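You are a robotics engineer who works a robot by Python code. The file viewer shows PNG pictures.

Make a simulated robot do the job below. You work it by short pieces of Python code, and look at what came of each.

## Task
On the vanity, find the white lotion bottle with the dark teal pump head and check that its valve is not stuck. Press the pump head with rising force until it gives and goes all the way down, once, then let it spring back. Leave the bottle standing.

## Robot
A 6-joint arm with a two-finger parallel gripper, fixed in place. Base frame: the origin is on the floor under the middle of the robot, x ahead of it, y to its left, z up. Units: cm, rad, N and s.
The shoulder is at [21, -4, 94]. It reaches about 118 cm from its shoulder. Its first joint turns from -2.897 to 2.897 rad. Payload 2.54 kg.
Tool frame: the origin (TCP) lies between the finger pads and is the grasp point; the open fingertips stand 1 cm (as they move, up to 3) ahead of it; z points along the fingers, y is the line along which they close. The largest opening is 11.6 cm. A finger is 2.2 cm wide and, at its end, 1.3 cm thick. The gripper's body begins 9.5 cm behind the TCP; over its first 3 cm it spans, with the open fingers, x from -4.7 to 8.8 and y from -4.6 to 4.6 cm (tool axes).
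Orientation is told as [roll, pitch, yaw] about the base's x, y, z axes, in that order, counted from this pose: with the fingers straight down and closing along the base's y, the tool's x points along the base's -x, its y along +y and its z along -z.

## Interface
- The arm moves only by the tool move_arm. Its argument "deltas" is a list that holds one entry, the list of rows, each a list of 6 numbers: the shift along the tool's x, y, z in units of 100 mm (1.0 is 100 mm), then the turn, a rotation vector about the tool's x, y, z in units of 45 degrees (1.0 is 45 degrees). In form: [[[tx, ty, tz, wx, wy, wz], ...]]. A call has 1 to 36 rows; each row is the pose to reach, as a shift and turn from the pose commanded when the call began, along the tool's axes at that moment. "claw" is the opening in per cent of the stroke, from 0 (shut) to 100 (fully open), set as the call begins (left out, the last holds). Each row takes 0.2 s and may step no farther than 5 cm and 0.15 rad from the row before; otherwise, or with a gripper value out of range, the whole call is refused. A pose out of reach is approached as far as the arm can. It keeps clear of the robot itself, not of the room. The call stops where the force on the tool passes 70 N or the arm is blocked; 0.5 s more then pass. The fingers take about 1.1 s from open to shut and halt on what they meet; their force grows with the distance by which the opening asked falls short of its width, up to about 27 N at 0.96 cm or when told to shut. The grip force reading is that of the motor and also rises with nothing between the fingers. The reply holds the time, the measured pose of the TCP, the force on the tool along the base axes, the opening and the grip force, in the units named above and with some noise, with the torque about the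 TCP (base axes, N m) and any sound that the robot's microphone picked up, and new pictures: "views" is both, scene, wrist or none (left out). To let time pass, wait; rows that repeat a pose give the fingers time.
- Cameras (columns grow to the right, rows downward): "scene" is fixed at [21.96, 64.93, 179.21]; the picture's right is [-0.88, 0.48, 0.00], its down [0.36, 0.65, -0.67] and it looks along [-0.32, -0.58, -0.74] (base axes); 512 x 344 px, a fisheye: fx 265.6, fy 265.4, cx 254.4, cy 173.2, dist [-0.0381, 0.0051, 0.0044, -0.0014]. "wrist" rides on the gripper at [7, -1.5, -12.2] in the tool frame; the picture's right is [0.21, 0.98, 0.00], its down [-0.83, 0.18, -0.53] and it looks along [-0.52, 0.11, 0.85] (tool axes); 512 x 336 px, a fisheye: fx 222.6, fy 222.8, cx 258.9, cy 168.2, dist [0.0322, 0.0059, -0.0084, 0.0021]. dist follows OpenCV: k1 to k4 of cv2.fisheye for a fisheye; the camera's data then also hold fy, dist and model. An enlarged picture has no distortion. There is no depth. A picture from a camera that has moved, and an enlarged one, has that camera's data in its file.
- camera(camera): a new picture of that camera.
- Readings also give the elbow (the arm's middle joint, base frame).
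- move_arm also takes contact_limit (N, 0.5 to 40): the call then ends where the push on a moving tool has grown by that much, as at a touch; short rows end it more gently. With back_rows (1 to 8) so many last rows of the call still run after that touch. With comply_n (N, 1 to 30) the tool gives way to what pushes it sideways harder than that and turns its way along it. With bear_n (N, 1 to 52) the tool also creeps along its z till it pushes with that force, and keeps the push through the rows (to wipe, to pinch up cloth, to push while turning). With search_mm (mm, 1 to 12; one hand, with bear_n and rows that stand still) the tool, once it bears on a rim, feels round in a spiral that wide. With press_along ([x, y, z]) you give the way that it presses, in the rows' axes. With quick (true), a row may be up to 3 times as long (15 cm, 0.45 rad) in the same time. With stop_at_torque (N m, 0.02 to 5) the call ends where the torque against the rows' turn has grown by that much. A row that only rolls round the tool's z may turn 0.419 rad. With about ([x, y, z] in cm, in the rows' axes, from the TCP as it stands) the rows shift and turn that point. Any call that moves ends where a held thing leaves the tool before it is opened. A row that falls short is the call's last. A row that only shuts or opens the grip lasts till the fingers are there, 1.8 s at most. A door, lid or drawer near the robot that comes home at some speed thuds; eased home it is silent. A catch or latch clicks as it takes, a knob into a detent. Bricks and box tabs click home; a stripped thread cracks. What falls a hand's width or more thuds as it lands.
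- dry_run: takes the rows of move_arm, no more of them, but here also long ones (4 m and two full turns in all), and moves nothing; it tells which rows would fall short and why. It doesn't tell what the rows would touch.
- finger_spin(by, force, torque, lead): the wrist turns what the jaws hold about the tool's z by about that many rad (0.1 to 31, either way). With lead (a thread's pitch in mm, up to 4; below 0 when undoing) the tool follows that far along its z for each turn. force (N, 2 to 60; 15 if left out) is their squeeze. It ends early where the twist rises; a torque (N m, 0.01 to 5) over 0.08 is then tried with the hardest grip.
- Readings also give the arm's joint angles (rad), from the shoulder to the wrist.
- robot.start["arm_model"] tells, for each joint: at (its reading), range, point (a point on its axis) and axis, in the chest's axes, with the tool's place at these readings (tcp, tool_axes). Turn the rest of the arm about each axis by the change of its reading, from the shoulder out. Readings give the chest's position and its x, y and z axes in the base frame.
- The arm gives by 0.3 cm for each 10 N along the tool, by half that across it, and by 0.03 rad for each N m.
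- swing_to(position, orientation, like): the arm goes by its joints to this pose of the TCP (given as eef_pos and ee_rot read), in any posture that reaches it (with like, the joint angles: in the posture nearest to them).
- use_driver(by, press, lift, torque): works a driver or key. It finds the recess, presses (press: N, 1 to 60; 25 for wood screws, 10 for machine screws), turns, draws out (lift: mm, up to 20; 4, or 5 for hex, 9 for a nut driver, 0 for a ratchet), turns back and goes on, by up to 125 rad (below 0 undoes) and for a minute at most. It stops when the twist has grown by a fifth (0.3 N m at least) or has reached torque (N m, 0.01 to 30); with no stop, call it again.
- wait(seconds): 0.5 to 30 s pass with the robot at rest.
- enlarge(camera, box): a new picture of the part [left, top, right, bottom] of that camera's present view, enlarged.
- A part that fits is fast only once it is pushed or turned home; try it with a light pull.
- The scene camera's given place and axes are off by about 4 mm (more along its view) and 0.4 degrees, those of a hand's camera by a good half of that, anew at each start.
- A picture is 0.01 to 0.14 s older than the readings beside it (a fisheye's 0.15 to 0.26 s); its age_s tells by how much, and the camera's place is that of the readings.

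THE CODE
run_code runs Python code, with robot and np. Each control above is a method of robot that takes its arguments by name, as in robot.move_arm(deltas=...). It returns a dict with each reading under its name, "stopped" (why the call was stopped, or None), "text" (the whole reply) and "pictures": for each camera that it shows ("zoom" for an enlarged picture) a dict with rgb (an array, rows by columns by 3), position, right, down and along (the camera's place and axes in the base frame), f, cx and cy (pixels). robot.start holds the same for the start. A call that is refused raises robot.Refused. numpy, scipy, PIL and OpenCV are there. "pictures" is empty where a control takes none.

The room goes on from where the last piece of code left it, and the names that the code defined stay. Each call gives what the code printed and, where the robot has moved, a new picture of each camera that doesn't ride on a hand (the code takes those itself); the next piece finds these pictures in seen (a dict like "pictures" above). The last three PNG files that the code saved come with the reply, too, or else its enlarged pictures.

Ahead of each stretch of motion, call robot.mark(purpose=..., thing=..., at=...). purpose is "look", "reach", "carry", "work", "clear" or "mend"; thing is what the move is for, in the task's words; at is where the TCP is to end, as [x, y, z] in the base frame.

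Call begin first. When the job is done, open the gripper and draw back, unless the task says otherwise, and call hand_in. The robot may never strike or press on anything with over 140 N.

Request:
begin()

```text
The code runs in /workdir/runs/start0.
time: 0.0
eef_pos: [41.54, 1.75, 129.47]
ee_rot: [0.002, 0.002, 0.001]
contact_force: [-0.3, -0.1, -0.6]
torque: [-0.01, 0.03, -0.02]
grip_width: 11.59
gripper_force: 0.1
joint angles: [-0.272, -0.517, 0.0, 1.005, 0.0, 1.569, 0.271]
elbow: [0.01, -9.86, 132.84]
chest position: [20.88, 0.01, 94.06]
chest axes: [[1.0, 0.0, -0.0002], [0.0, 1.0, 0.0001], [0.0002, -0.0001, 1.0]]
at 0 s; pictures: scene
```

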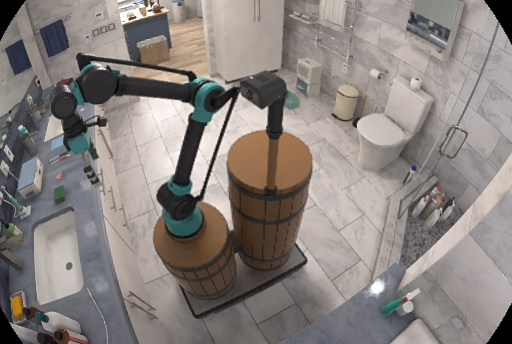

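```python
from PIL import Image
print(robot.start.keys())
print(robot.start['arm_model'])
def save(p,name,s=1):
    im=Image.fromarray(np.asarray(p['rgb']).astype(np.uint8))
    if s!=1: im=im.resize((int(im.width*s),int(im.height*s)),Image.LANCZOS)
    im.save(name)
r=robot.camera(camera='wrist'); W0=r['pictures']['wrist']; save(W0,'w0.png',2)
print({k:v for k,v in W0.items() if k!='rgb'})
r=robot.camera(camera='scene'); S0=r['pictures']['scene']; save(S0,'s0.png',2.5)
print({k:v for k,v in S0.items() if k!='rgb'})
r=robot.enlarge(camera='scene',box=[0,254,130,344]); Z0=r['pictures']['zoom']; save(Z0,'z0.png',2)
print({k:v for k,v in Z0.items() if k!='rgb'}, Z0['rgb'].shape)
```

```text
dict_keys(['stopped', 'text', 'time', 'eef_pos', 'ee_rot', 'contact_force', 'torque', 'grip_width', 'gripper_force', 'joint angles', 'elbow', 'chest position', 'chest axes', 'pictures', 'arm_model'])
{'at': [-0.2714, -0.51644, 0.0, 1.00479, 0.0007, 1.56975, 0.27122], 'range': [[-2.86234, 2.86234], [-0.90757, 1.46608], [0.0, 0.0], [0.48869, 2.9147], [-2.86234, 2.86234], [-2.00713, 2.00713], [-3.00197, 3.00197]], 'point': [[-0.02, -3.99, -16.07], [-0.02, -3.99, -0.07], [-6.37, -5.75, 11.54], [-21.2, -9.88, 38.64], [10.9, -0.94, 59.82], [20.53, 1.74, 59.82], [20.54, 1.75, 53.32]], 'axis': [[0.0002, -0.0001, -1.0], [0.0, 0.0, 0.0], [0.0, 0.0, 0.0], [0.0, 0.0, 0.0], [0.9634, 0.2681, 0.0002], [-0.2681, 0.9634, 0.0005], [0.001, 0.0009, -1.0]], 'slides': [False, False, False, False, False, False, False], 'tcp': [20.56, 1.76, 35.32], 'tool_axes': [[-1.0, -0.0002, -0.001], [-0.0001, 1.0, 0.0009], [0.001, 0.0009, -1.0]]}
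{'position': array([ 34.65,   0.21, 141.5 ]), 'right': array([-2.147e-01,  9.767e-01,  8.000e-04]), 'down': array([0.8262, 0.1812, 0.5334]), 'along': array([ 0.5209,  0.1152, -0.8458]), 'f': 222.6, 'cx': 258.9, 'cy': 168.2, 'fy': 222.8, 'dist': array([ 0.0322,  0.0059, -0.0084,  0.0021]), 'model': 'fisheye', 'age_s': 0.182}
{'position': array([ 21.96,  64.93, 179.21]), 'right': array([-0.877 ,  0.4804,  0.    ]), 'down': array([ 0.3579,  0.6534, -0.667 ]), 'along': array([-0.3205, -0.585 , -0.745 ]), 'f': 265.6, 'cx': 254.4, 'cy': 173.2, 'fy': 265.4, 'dist': array([-0.0381,  0.0051,  0.0044, -0.0014]), 'model': 'fisheye', 'age_s': 0.193}
{'position': array([ 21.96,  64.93, 179.21]), 'right': array([-0.877 ,  0.4804,  0.    ]), 'down': array([ 0.3579,  0.6534, -0.667 ]), 'along': array([-0.3205, -0.585 , -0.745 ]), 'f': 284.6, 'cx': 610.1, 'cy': -98.5, 'age_s': 0.193} (512, 512, 3)
at 0 s; pictures: w0.png, s0.png, z0.png
```

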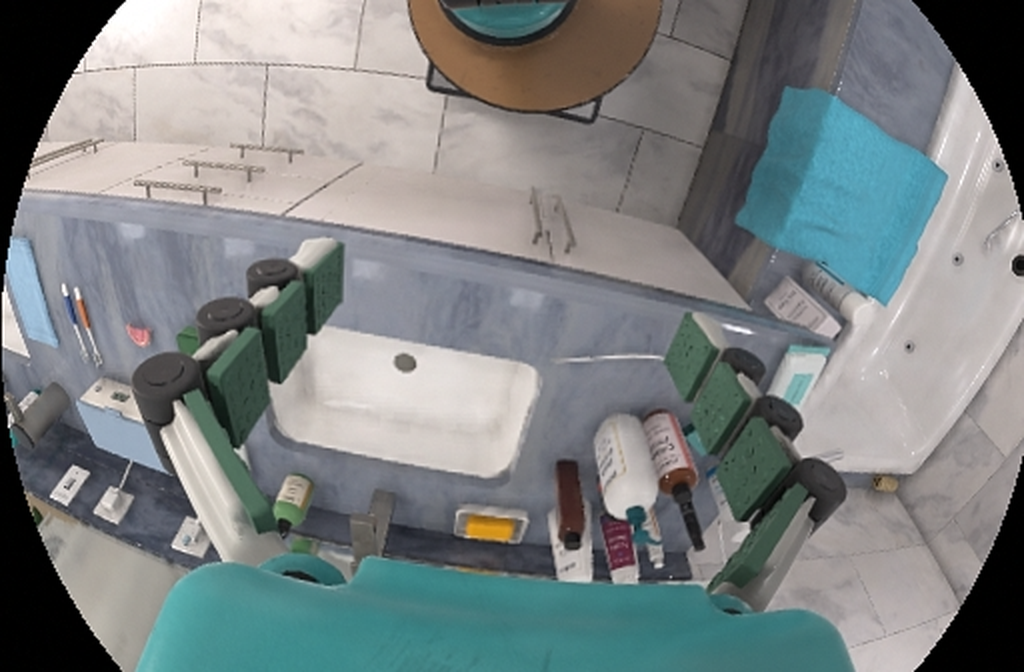

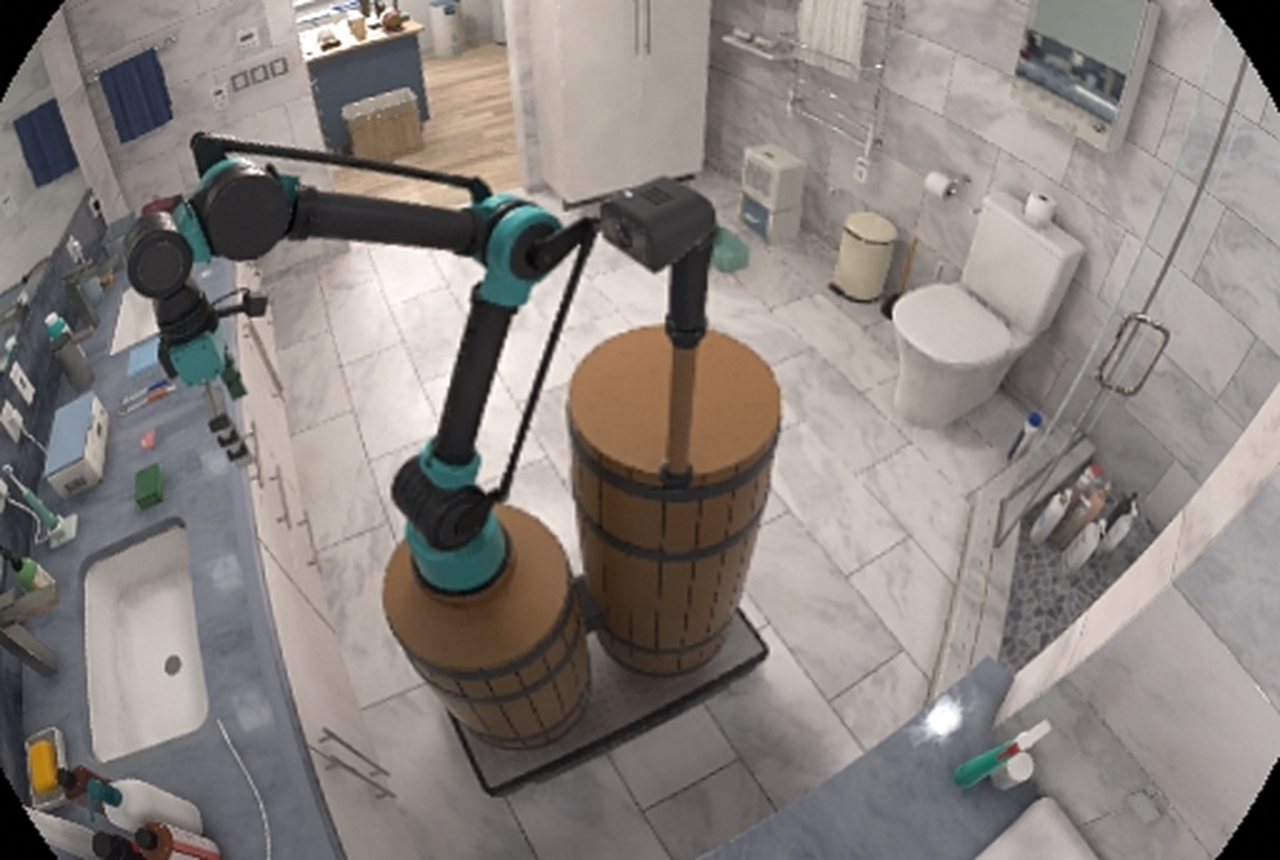

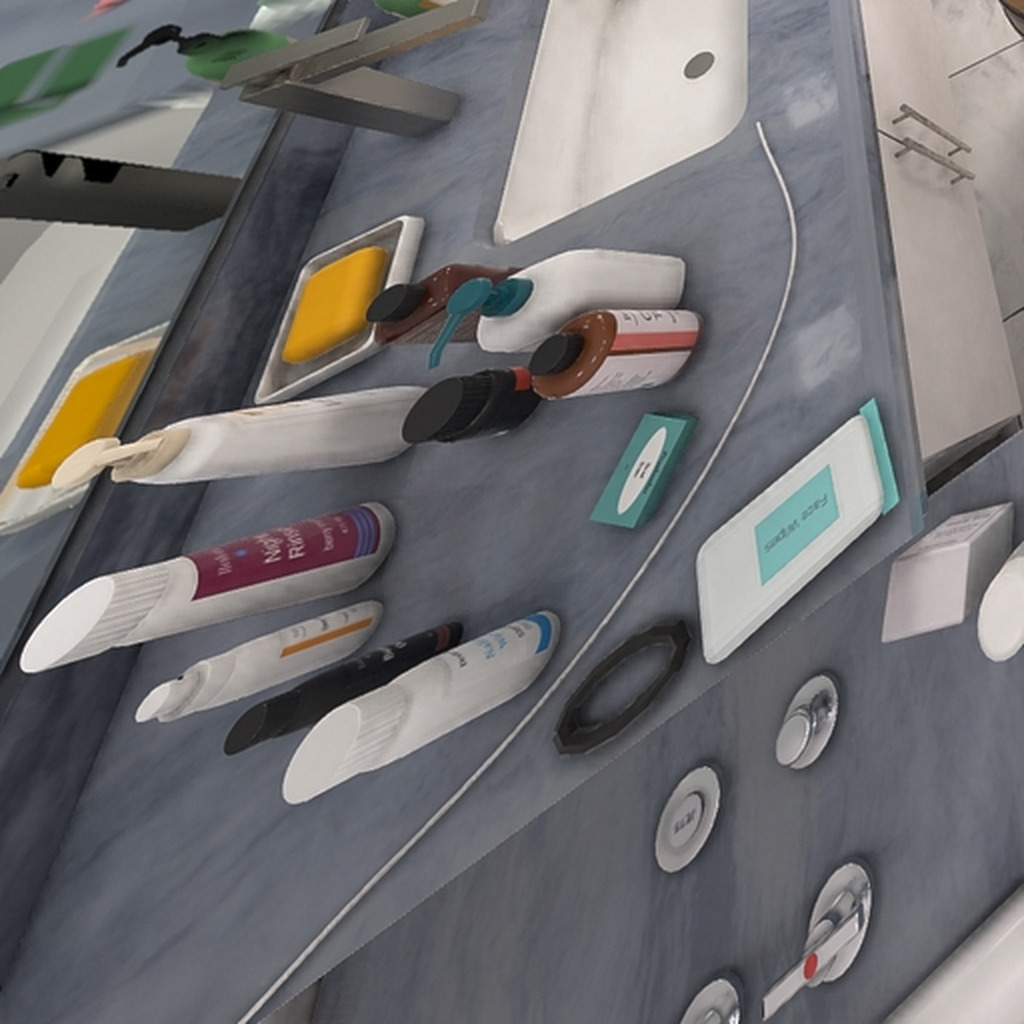

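```python
r=robot.enlarge(camera='scene',box=[24,295,84,344]); Z1=r['pictures']['zoom']; save(Z1,'z1.png',2)
print({k:v for k,v in Z1.items() if k!='rgb'}, Z1['rgb'].shape)
r=robot.enlarge(camera='wrist',box=[280,200,360,280]); Z2=r['pictures']['zoom']; save(Z2,'z2.png',2)
print({k:v for k,v in Z2.items() if k!='rgb'}, Z2['rgb'].shape)
r=robot.enlarge(camera='scene',box=[0,90,130,260]); Z3=r['pictures']['zoom']; save(Z3,'z3.png',2)
```

```text
{'position': array([ 21.96,  64.93, 179.21]), 'right': array([-0.877 ,  0.4804,  0.    ]), 'down': array([ 0.3579,  0.6534, -0.667 ]), 'along': array([-0.3205, -0.585 , -0.745 ]), 'f': 635.5, 'cx': 1050.8, 'cy': -326.7, 'age_s': 0.193} (512, 512, 3)
{'position': array([ 34.65,   0.21, 141.5 ]), 'right': array([-2.147e-01,  9.767e-01,  8.000e-04]), 'down': array([0.8262, 0.1812, 0.5334]), 'along': array([ 0.5209,  0.1152, -0.8458]), 'f': 1164.7, 'cx': -107.3, 'cy': -167.8, 'age_s': 0.182} (512, 512, 3)
at 0 s; pictures: z1.png, z2.png, z3.png
```

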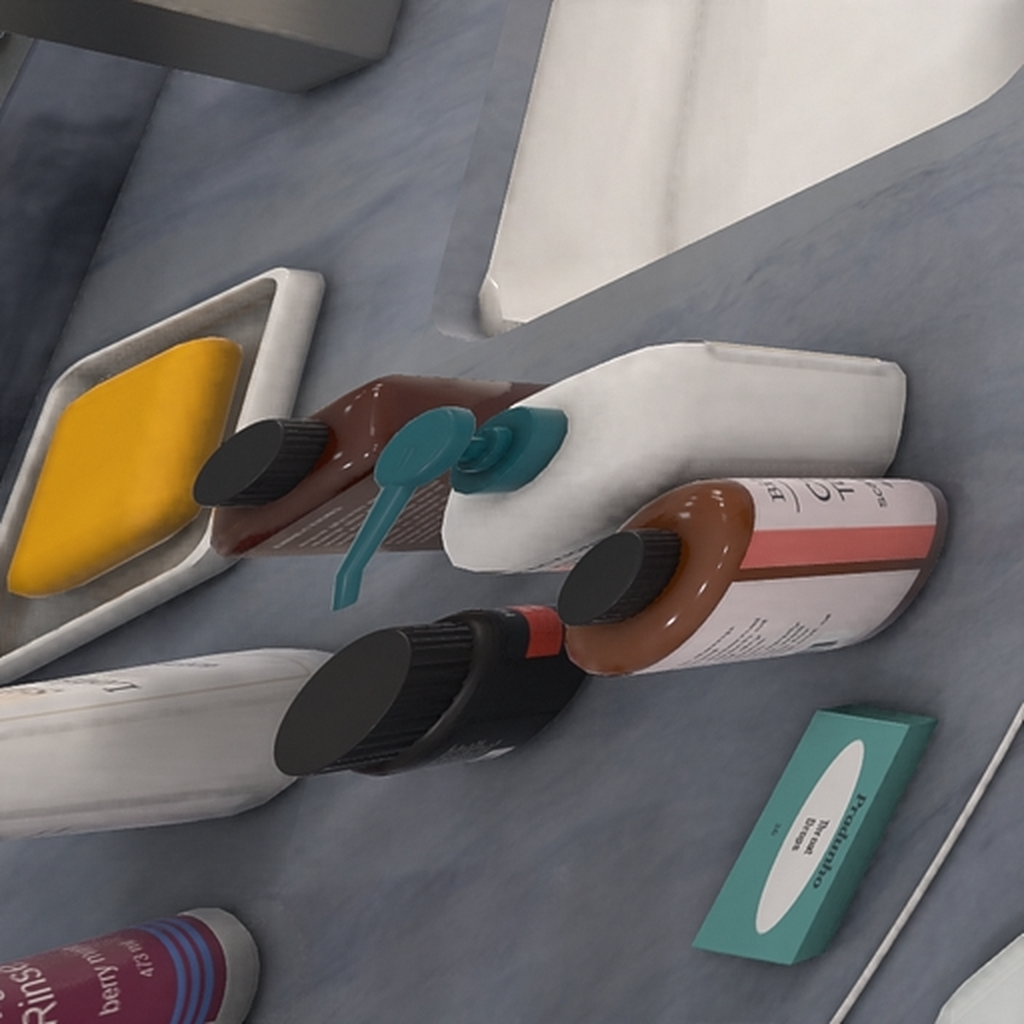

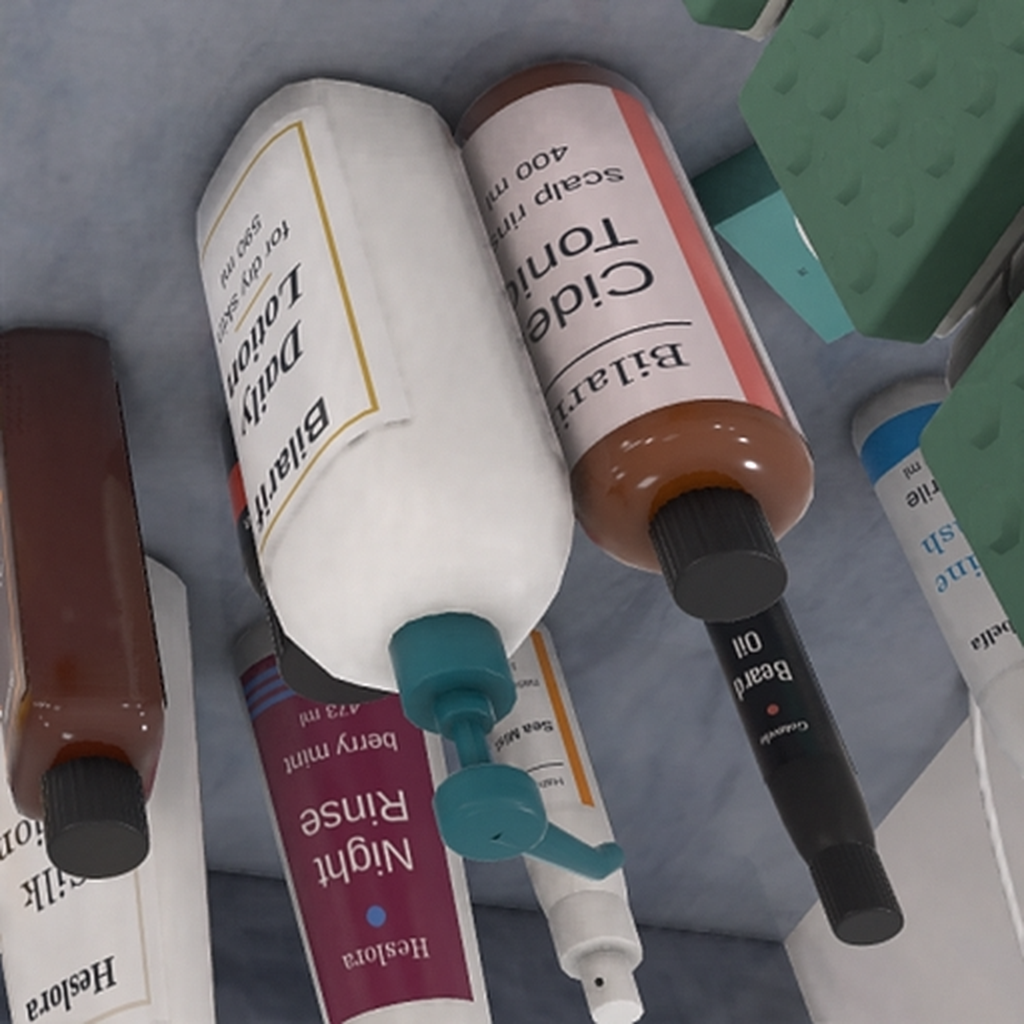

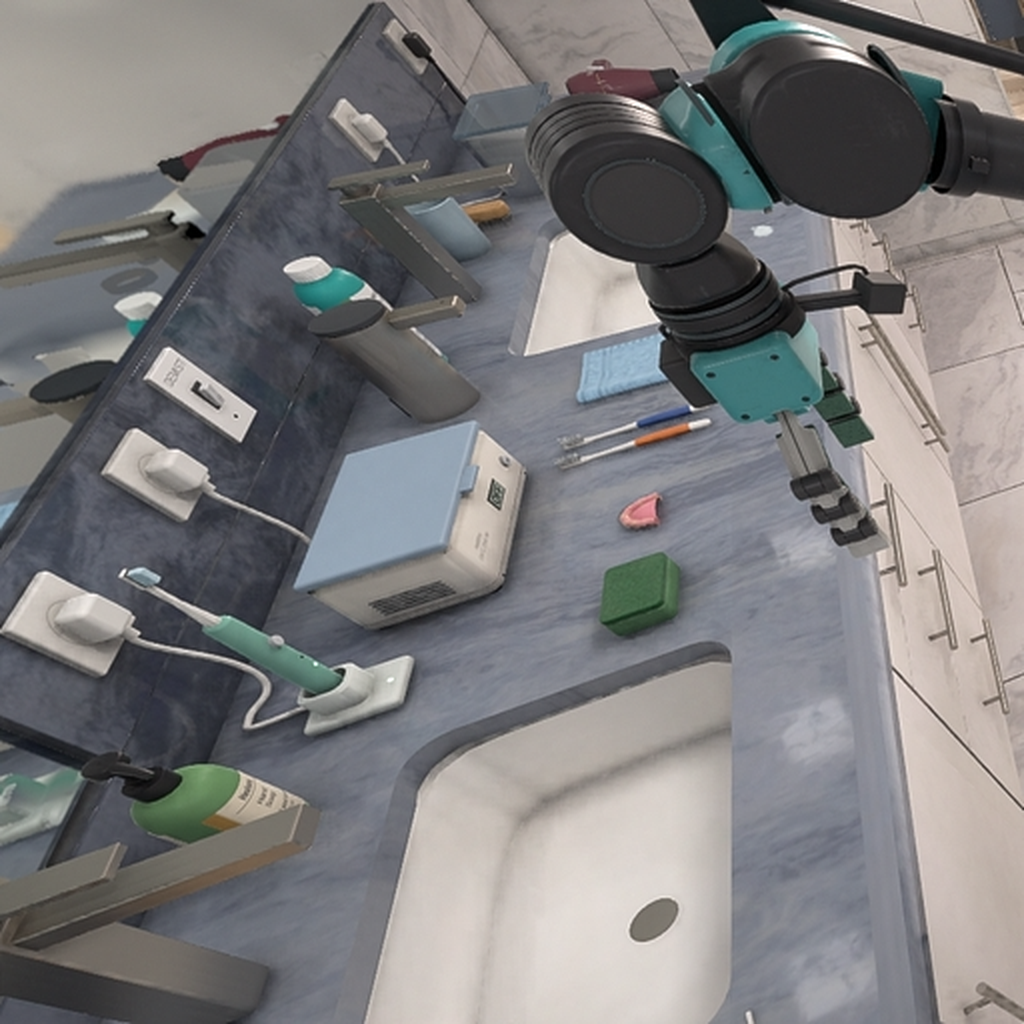

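```python
import cv2
from scipy.spatial.transform import Rotation as Rot
def ray(p,u,v,s=1):
    u=(u+.5)/s-.5; v=(v+.5)/s-.5
    if p.get('model')=='fisheye':
        K=np.array([[p['f'],0,p['cx']],[0,p['fy'],p['cy']],[0,0,1]])
        x,y=cv2.fisheye.undistortPoints(np.array([[[u,v]]],float),K,np.array(p['dist'],float))[0,0]
    else:
        x=(u-p['cx'])/p['f']; y=(v-p['cy'])/p['f']
    d=x*p['right']+y*p['down']+p['along']
    return np.array(p['position']),d/np.linalg.norm(d)
def tri(*rs):
    A=np.zeros((3,3));b=np.zeros(3)
    for o,d in rs:
        M=np.eye(3)-np.outer(d,d);A+=M;b+=M@o
    X=np.linalg.solve(A,b)
    return X.round(2),[round(float(np.linalg.norm(np.cross(X-o,d))),2) for o,d in rs]
def atz(r,z):
    o,d=r; return (o+d*(z-o[2])/d[2]).round(2)
print('head',tri(ray(Z1,417,448,2),ray(Z2,492,825,2)))
print('nozzle',tri(ray(Z1,342,605,2),ray(Z2,614,853,2)))
print('tonic cap',tri(ray(Z1,600,577,2),ray(Z2,731,586,2)))
print('brown cap',tri(ray(Z1,238,463,2),ray(Z2,97,848,2)))
print('collar top',tri(ray(Z1,492,450,2),ray(Z2,459,700,2)))
print('box corner',tri(ray(Z1,815,712,2),ray(Z2,716,226,2)))
r=robot.enlarge(camera='scene',box=[30,304,54,328]); Z4=r['pictures']['zoom']; save(Z4,'z4.png',2)
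r=robot.enlarge(camera='wrist',box=[305,248,335,278]); Z5=r['pictures']['zoom']; save(Z5,'z5.png',2)
r=robot.enlarge(camera='wrist',box=[260,220,360,320]); Z6=r['pictures']['zoom']; save(Z6,'z6.png',2)
```

```text
head (array([ 84.59,  29.3 , 107.75]), [0.31, 0.31])
nozzle (array([ 86.6 ,  33.68, 106.81]), [0.26, 0.26])
tonic cap (array([ 81.03,  36.03, 102.4 ]), [0.32, 0.32])
brown cap (array([ 96.45,  23.27, 102.2 ]), [0.31, 0.31])
collar top (array([ 84.6 ,  29.31, 104.35]), [0.3, 0.3])
box corner (array([82.15, 41.58, 87.35]), [0.3, 0.3])
at 0 s; pictures: z4.png, z5.png, z6.png
```

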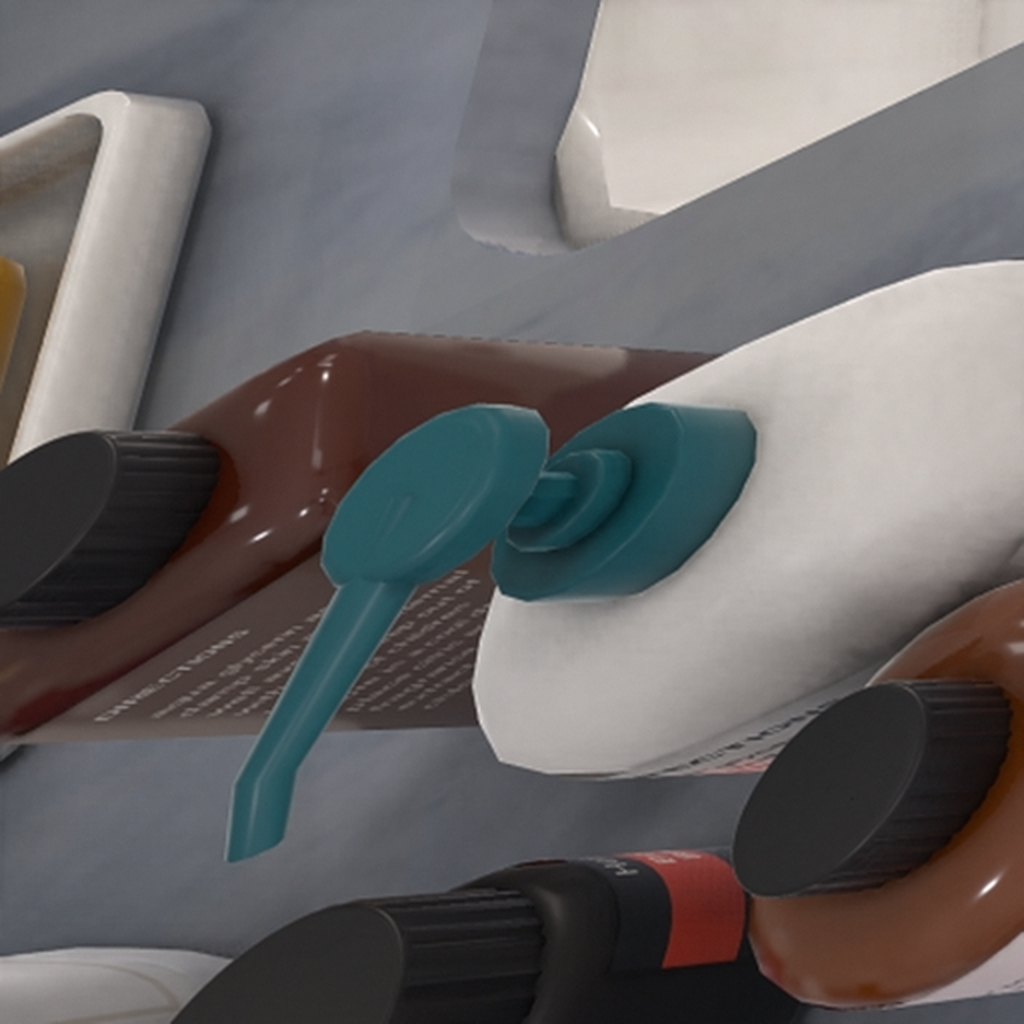

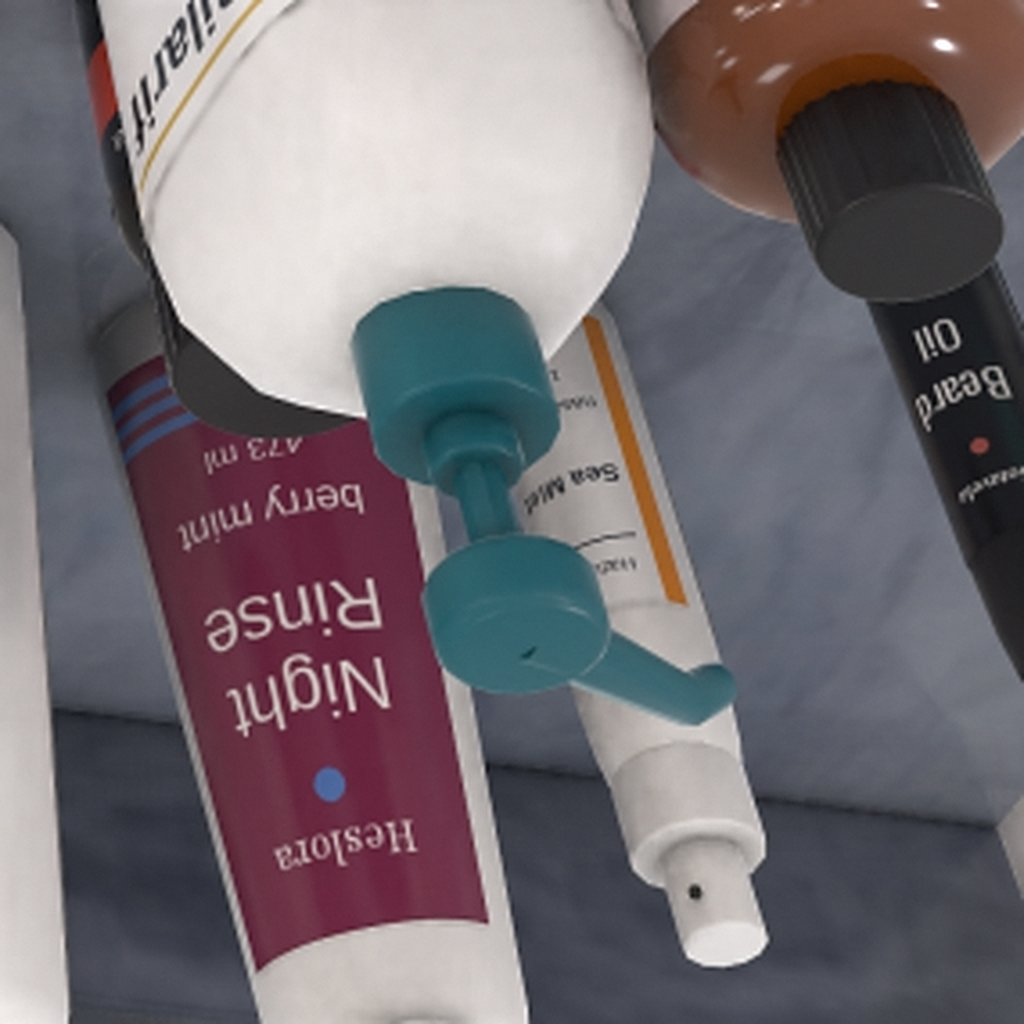

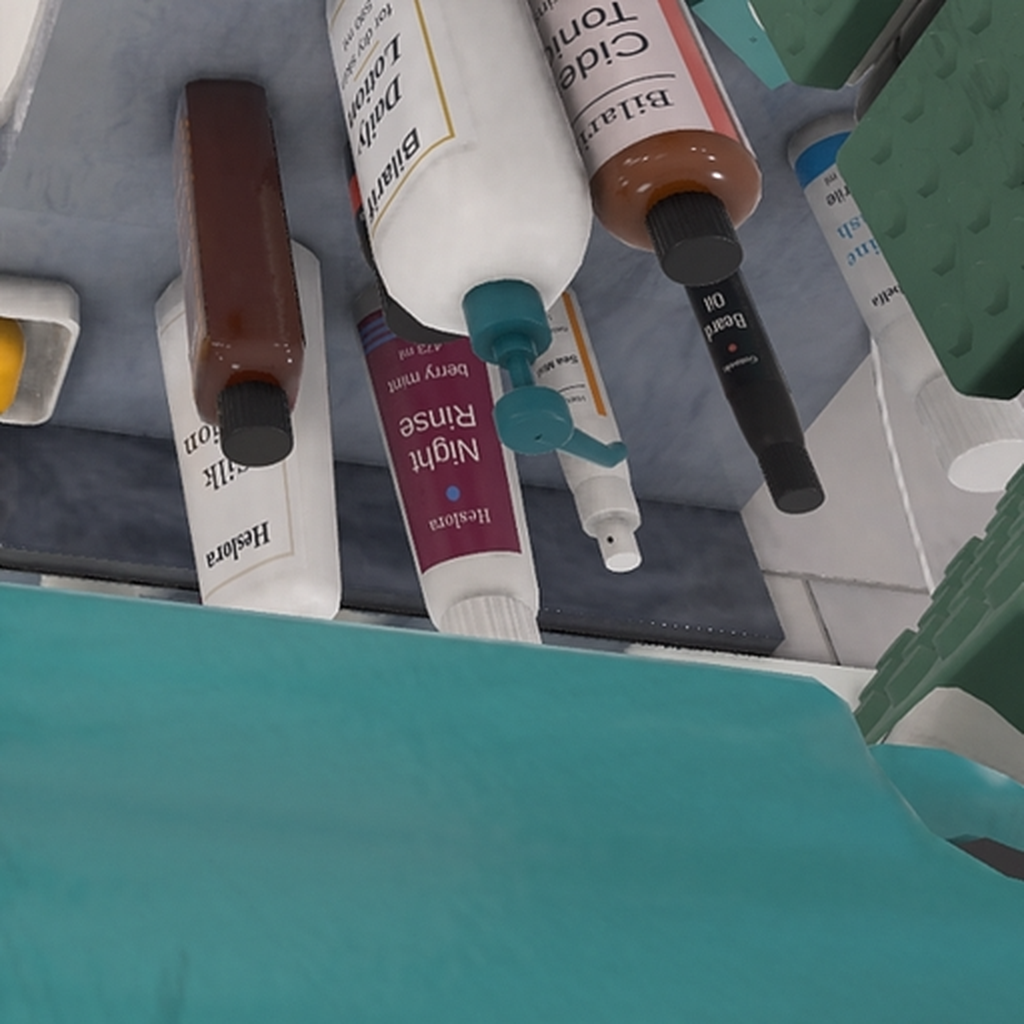

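```python
R0=np.diag([-1.,1,-1])
def Rof(rpy): return Rot.from_euler('xyz',rpy).as_matrix()@R0
cur=np.array(robot.start['eef_pos']); Rc=Rof(robot.start['ee_rot'])
goal=np.array([84.6,29.3,115.5])
n=16
rows=[]
for i in range(1,n+1):
    t=i/n; s=t*t*(3-2*t)
    d=(goal-cur)*np.array([s,s,s**1.6])
    rows.append(list(R0.T@d/10)+[0,0,0])
dr=robot.dry_run(deltas=[rows]); print(dr['text'])
```

```text
every row is in reach
at 0 s; pictures: scene
```

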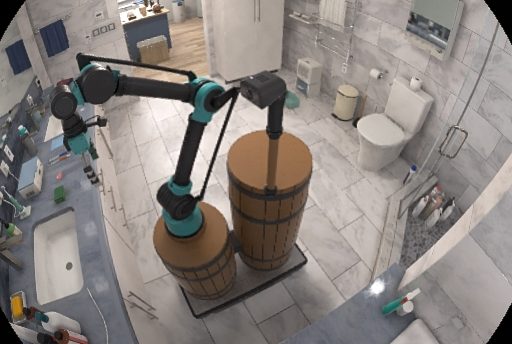

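```python
n=18
rows=[]
for i in range(1,n+1):
    t=i/n; s=t*t*(3-2*t)
    d=(goal-cur)*np.array([s,s,s**1.6])
    rows.append([float(x) for x in R0.T@d/10]+[0,0,0])
print(np.linalg.norm(np.diff(np.array([[0]*6]+rows)[:,:3],axis=0),axis=1).max())
robot.mark(purpose='reach',thing='dark teal pump head of the white lotion bottle',at=[float(x) for x in goal])
r=robot.move_arm(deltas=[rows],claw=0,views='wrist'); print(r['text'])
W1=r['pictures']['wrist']; save(W1,'w1.png',2)
r=robot.enlarge(camera='wrist',box=[210,130,310,250]); Z7=r['pictures']['zoom']; save(Z7,'z7.png',2)
r=robot.enlarge(camera='scene',box=[5,285,65,344]); Z8=r['pictures']['zoom']; save(Z8,'z8.png',2)
for Z in (Z7,Z8): print({k:v for k,v in Z.items() if k!='rgb'})
```

```text
0.44323054099203346
time: 4.5
eef_pos: [84.82, 29.32, 115.41]
ee_rot: [0.002, 0.002, 0.001]
contact_force: [0.1, -0.4, 0.1]
torque: [-0.03, -0.01, -0.05]
grip_width: 0.0
gripper_force: 22.3
joint angles: [-0.482, 0.546, 0.0, 1.368, 0.002, 1.569, 0.482]
elbow: [41.63, 6.62, 132.15]
joints allow a turn about the tool's z of: [2.443, -3.491]
chest position: [20.9, 0.05, 94.06]
chest axes: [[1.0, 0.0, -0.0005], [0.0, 1.0, -0.0003], [0.0005, 0.0003, 1.0]]
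{'position': array([ 77.68,  27.64, 127.66]), 'right': array([-2.153e-01,  9.766e-01, -1.000e-04]), 'down': array([0.8253, 0.182 , 0.5346]), 'along': array([ 0.522 ,  0.115 , -0.8451]), 'f': 905.4, 'cx': 251.0, 'cy': 159.2, 'age_s': 0.188}
{'position': array([ 21.96,  64.93, 179.21]), 'right': array([-0.877 ,  0.4804,  0.    ]), 'down': array([ 0.3579,  0.6534, -0.667 ]), 'along': array([-0.3205, -0.585 , -0.745 ]), 'f': 326.5, 'cx': 700.1, 'cy': -188.5, 'age_s': 0.2}
at 4 s; pictures: scene, w1.png, z7.png, z8.png
```

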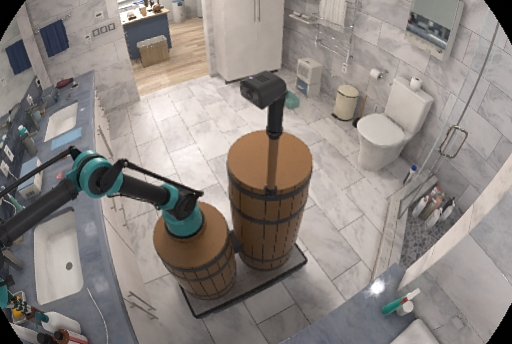

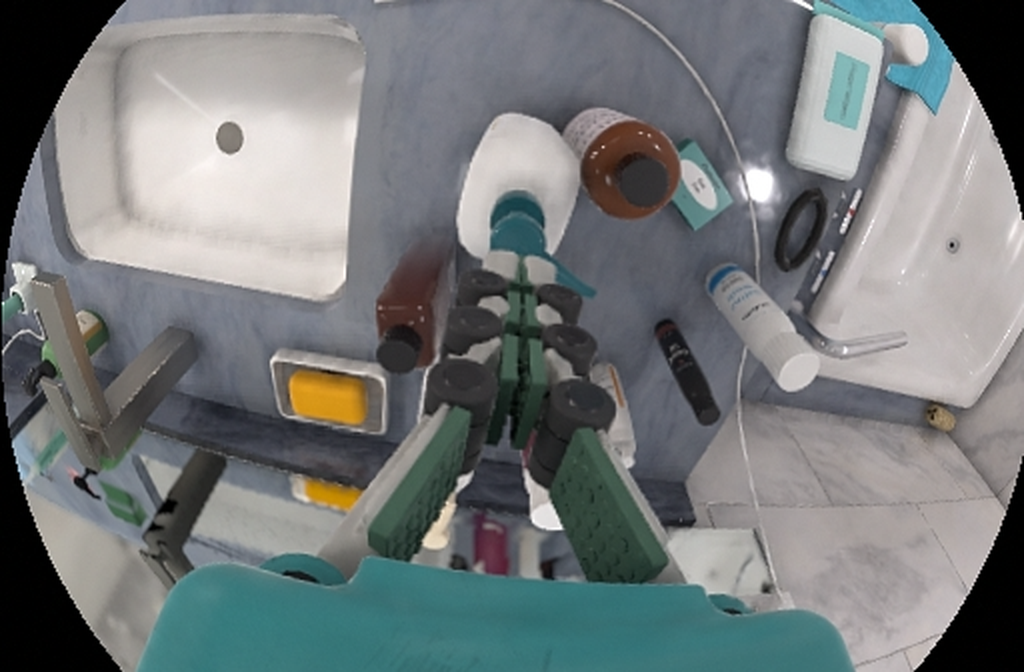

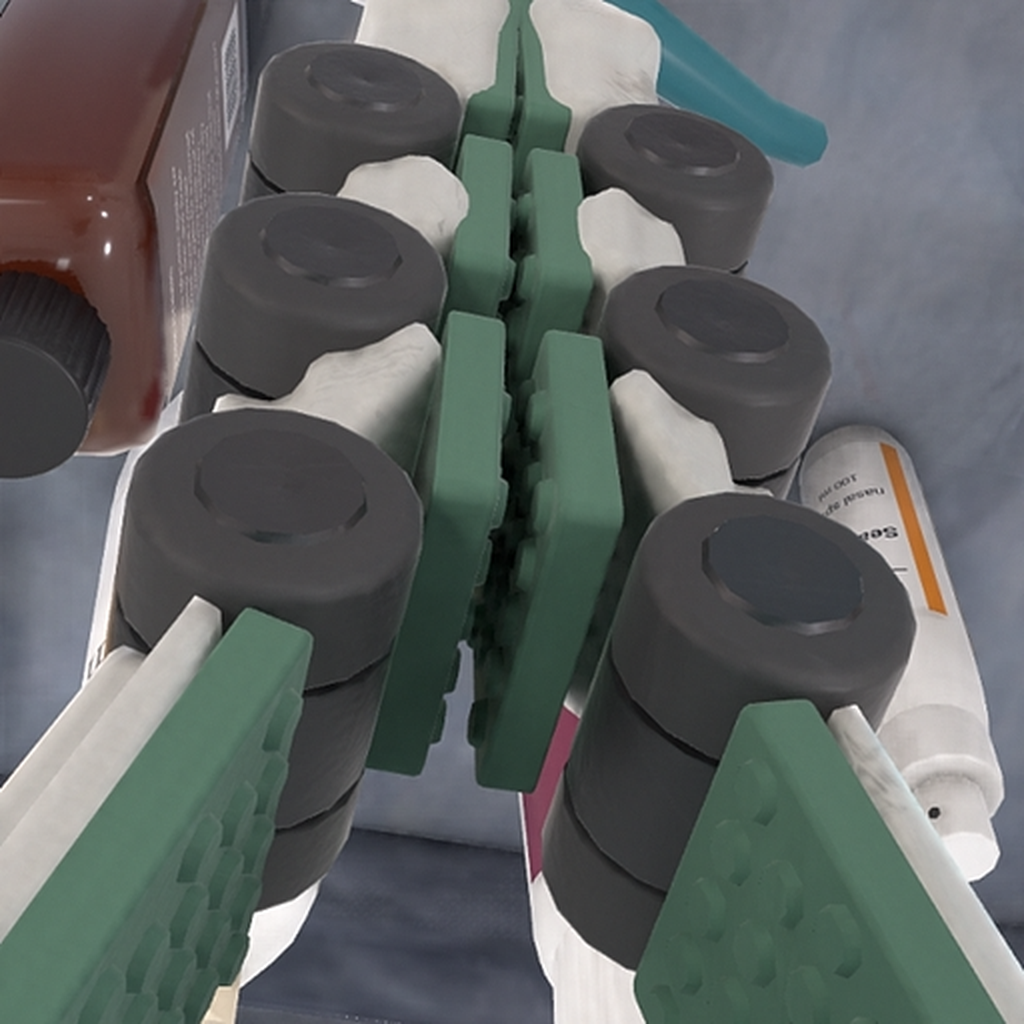

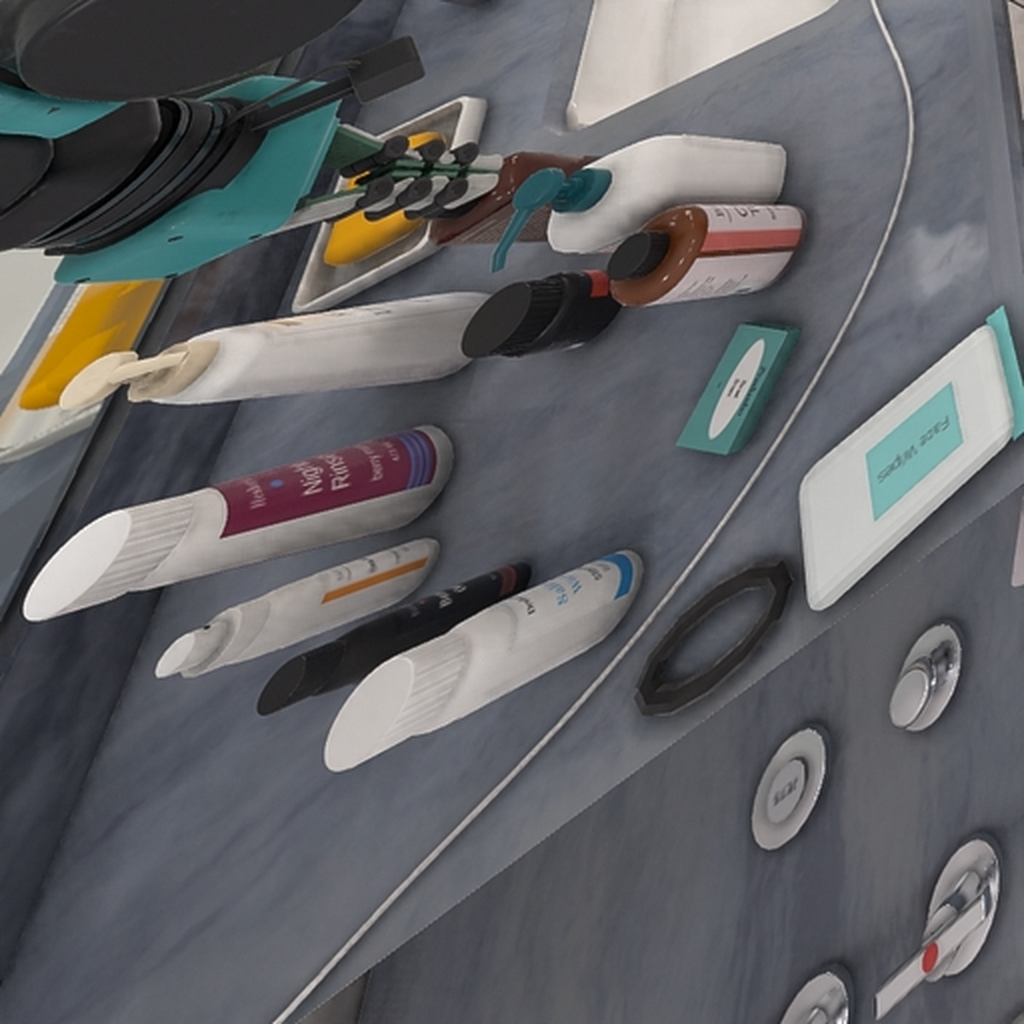

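```python
r=robot.enlarge(camera='wrist',box=[230,88,290,148]); Z9=r['pictures']['zoom']; save(Z9,'z9.png',2)
r=robot.enlarge(camera='scene',box=[20,298,50,328]); Z10=r['pictures']['zoom']; save(Z10,'z10.png',2)
for Z in (Z9,Z10): print({k:v for k,v in Z.items() if k!='rgb'})
print(r['text'])
```

```text
{'position': array([ 77.68,  27.64, 127.66]), 'right': array([-2.153e-01,  9.766e-01, -1.000e-04]), 'down': array([0.8253, 0.182 , 0.5346]), 'along': array([ 0.522 ,  0.115 , -0.8451]), 'f': 1789.4, 'cx': 246.7, 'cy': 674.4, 'age_s': 0.188}
{'position': array([ 21.96,  64.93, 179.21]), 'right': array([-0.877 ,  0.4804,  0.    ]), 'down': array([ 0.3579,  0.6534, -0.667 ]), 'along': array([-0.3205, -0.585 , -0.745 ]), 'f': 1064.5, 'cx': 1721.5, 'cy': -682.9, 'age_s': 0.2}
4.01 times; it has an f, cx and cy of its own
at 4 s; pictures: z9.png, z10.png
```

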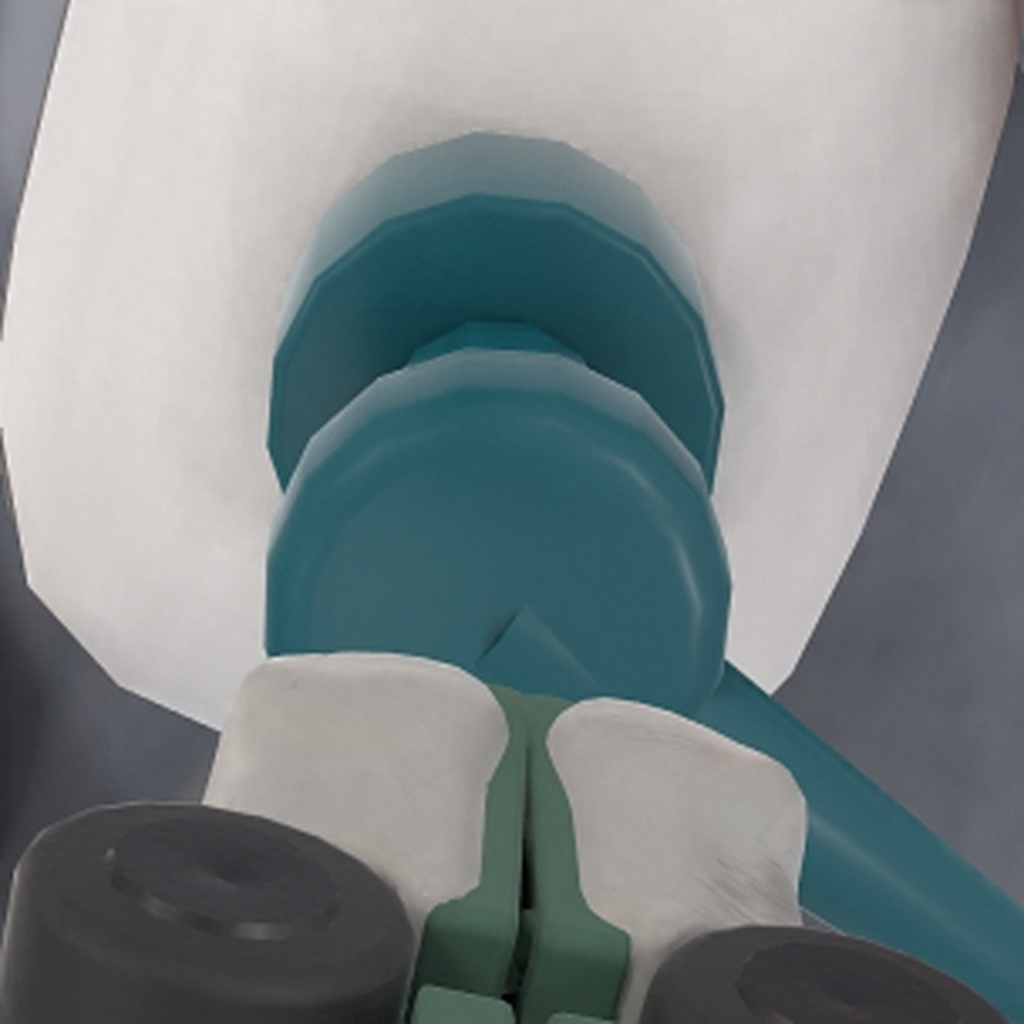

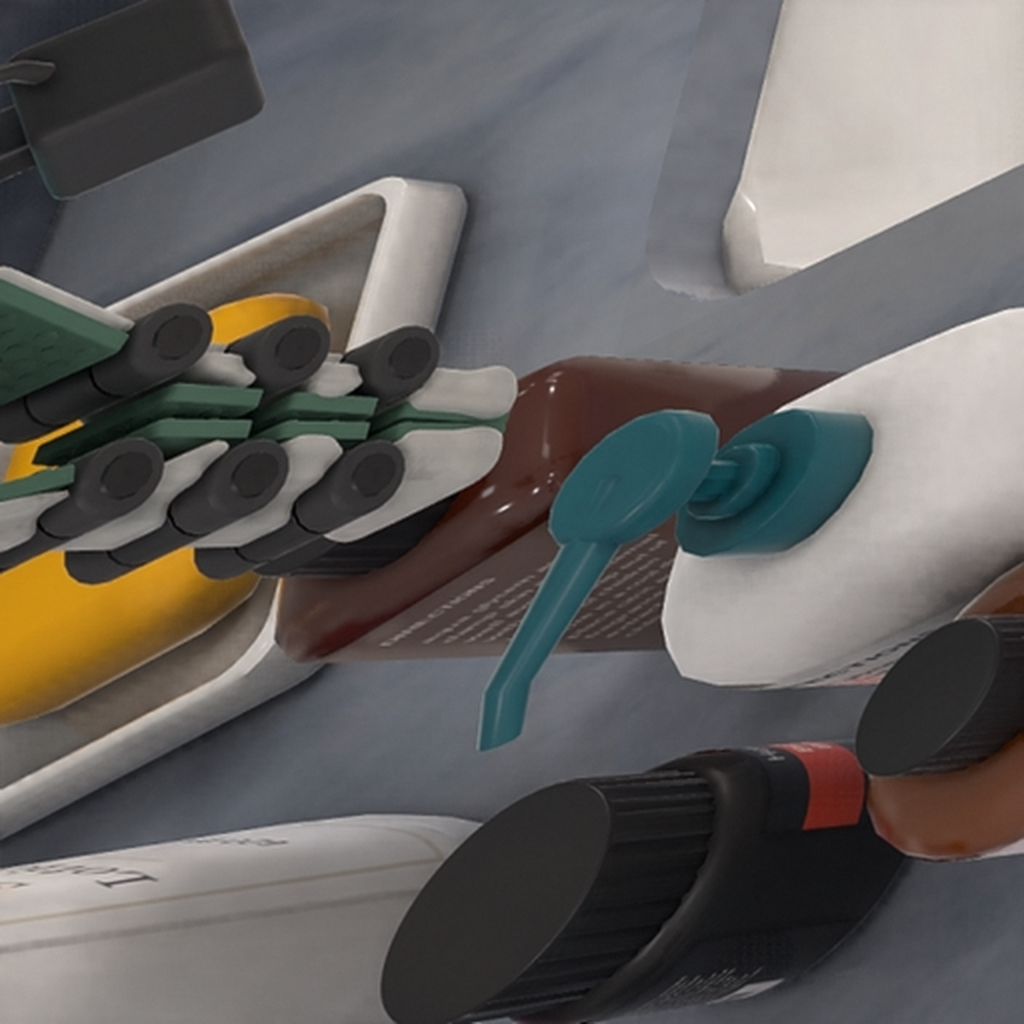

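```python
h9=ray(Z9,498,614,2); h5=ray(Z5,521,641,2); h10=ray(Z10,617,477,2)
print('ww',tri(h9,h5)); print('ws',tri(h9,h10)); print('all',tri(h9,h5,h10))
print('mark ww',tri(ray(Z9,501,634,2),ray(Z5,528,654,2)))
print('tip',tri(ray(Z9,532,695,2),ray(Z10,506,422,2)))
o,d=ray(Z9,532,695,2)
for z in (114.4,113.4,112.4): print(atz((o,d),z))
def proj(p,X,s=1):
    v=np.array(X)-p['position']; z=v@p['along']
    return (np.array([p['f']*(v@p['right'])/z+p['cx'],p['f']*(v@p['down'])/z+p['cy']])+.5)*s-.5
H=tri(h9,h5)[0]
u=(Z5['position']-H); u[2]=0; u/=np.linalg.norm(u)
for dz in np.arange(0,6.1,.5): print(dz,proj(Z5,H-[0,0,dz],2).round(),proj(Z5,H-[0,0,dz]+1.35*u,2).round())
```

```text
ww (array([ 84.94,  29.27, 107.96]), [0.01, 0.01])
ws (array([ 85.07,  29.19, 107.12]), [0.22, 0.22])
all (array([ 84.82,  29.28, 107.75]), [0.19, 0.23, 0.39])
mark ww (array([ 84.97,  29.32, 108.15]), [0.03, 0.03])
tip (array([ 83.59,  29.  , 111.95]), [0.28, 0.28])
[ 82.87  28.94 114.4 ]
[ 83.26  29.03 113.4 ]
[ 83.65  29.13 112.4 ]
0.0 [520. 642.] [507. 592.]
0.5 [512. 610.] [499. 561.]
1.0 [504. 580.] [490. 530.]
1.5 [495. 549.] [482. 499.]
2.0 [487. 519.] [474. 469.]
2.5 [479. 490.] [466. 440.]
3.0 [472. 460.] [458. 411.]
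3.5 [464. 432.] [450. 382.]
4.0 [456. 403.] [443. 354.]
4.5 [449. 375.] [435. 326.]
5.0 [441. 348.] [428. 298.]
5.5 [434. 321.] [421. 271.]
6.0 [427. 294.] [413. 244.]
at 4 s; pictures: none, as the robot has not moved
```

```python
def rowsof(ds): return [[float(x) for x in R0.T@np.array(d)/10]+[0,0,0] for d in ds]
zs=[.5,1,1.5,2,2.5,3,3.4,3.7,3.95,4.15,4.3,4.45,4.6,4.75,4.9,5.05,5.2,5.35,5.5,5.65,5.8]
ds=[[0.15*min(1,z/3),0,-z] for z in zs]
robot.mark(purpose='reach',thing='dark teal pump head of the white lotion bottle',at=[84.9,29.3,110.9])
r=robot.move_arm(deltas=[rowsof(ds)],contact_limit=2.0); print(r['text'])
r=robot.enlarge(camera='wrist',box=[220,88,300,168]); save(r['pictures']['zoom'],'a.png',2)
r=robot.enlarge(camera='scene',box=[28,302,56,330]); ZT=r['pictures']['zoom']; save(ZT,'b.png',2)
```

```text
time: 7.7
eef_pos: [84.95, 29.17, 110.93]
ee_rot: [0.002, 0.002, 0.001]
contact_force: [0.4, 0.2, -0.1]
torque: [0.02, 0.02, 0.0]
grip_width: 0.0
gripper_force: 22.3
joint angles: [-0.48, 0.532, 0.0, 1.492, 0.002, 1.569, 0.48]
elbow: [40.78, 6.28, 132.46]
joints allow a turn about the tool's z of: [2.443, -3.491]
chest position: [20.9, 0.05, 94.06]
chest axes: [[1.0, 0.0, -0.0005], [0.0, 1.0, -0.0003], [0.0005, 0.0003, 1.0]]
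stopped in row 14: the force on the tool changed by as much as was asked; the commanded pose now lies on the row's line, as far along as the tool got
at 8 s; pictures: scene, a.png, b.png
```

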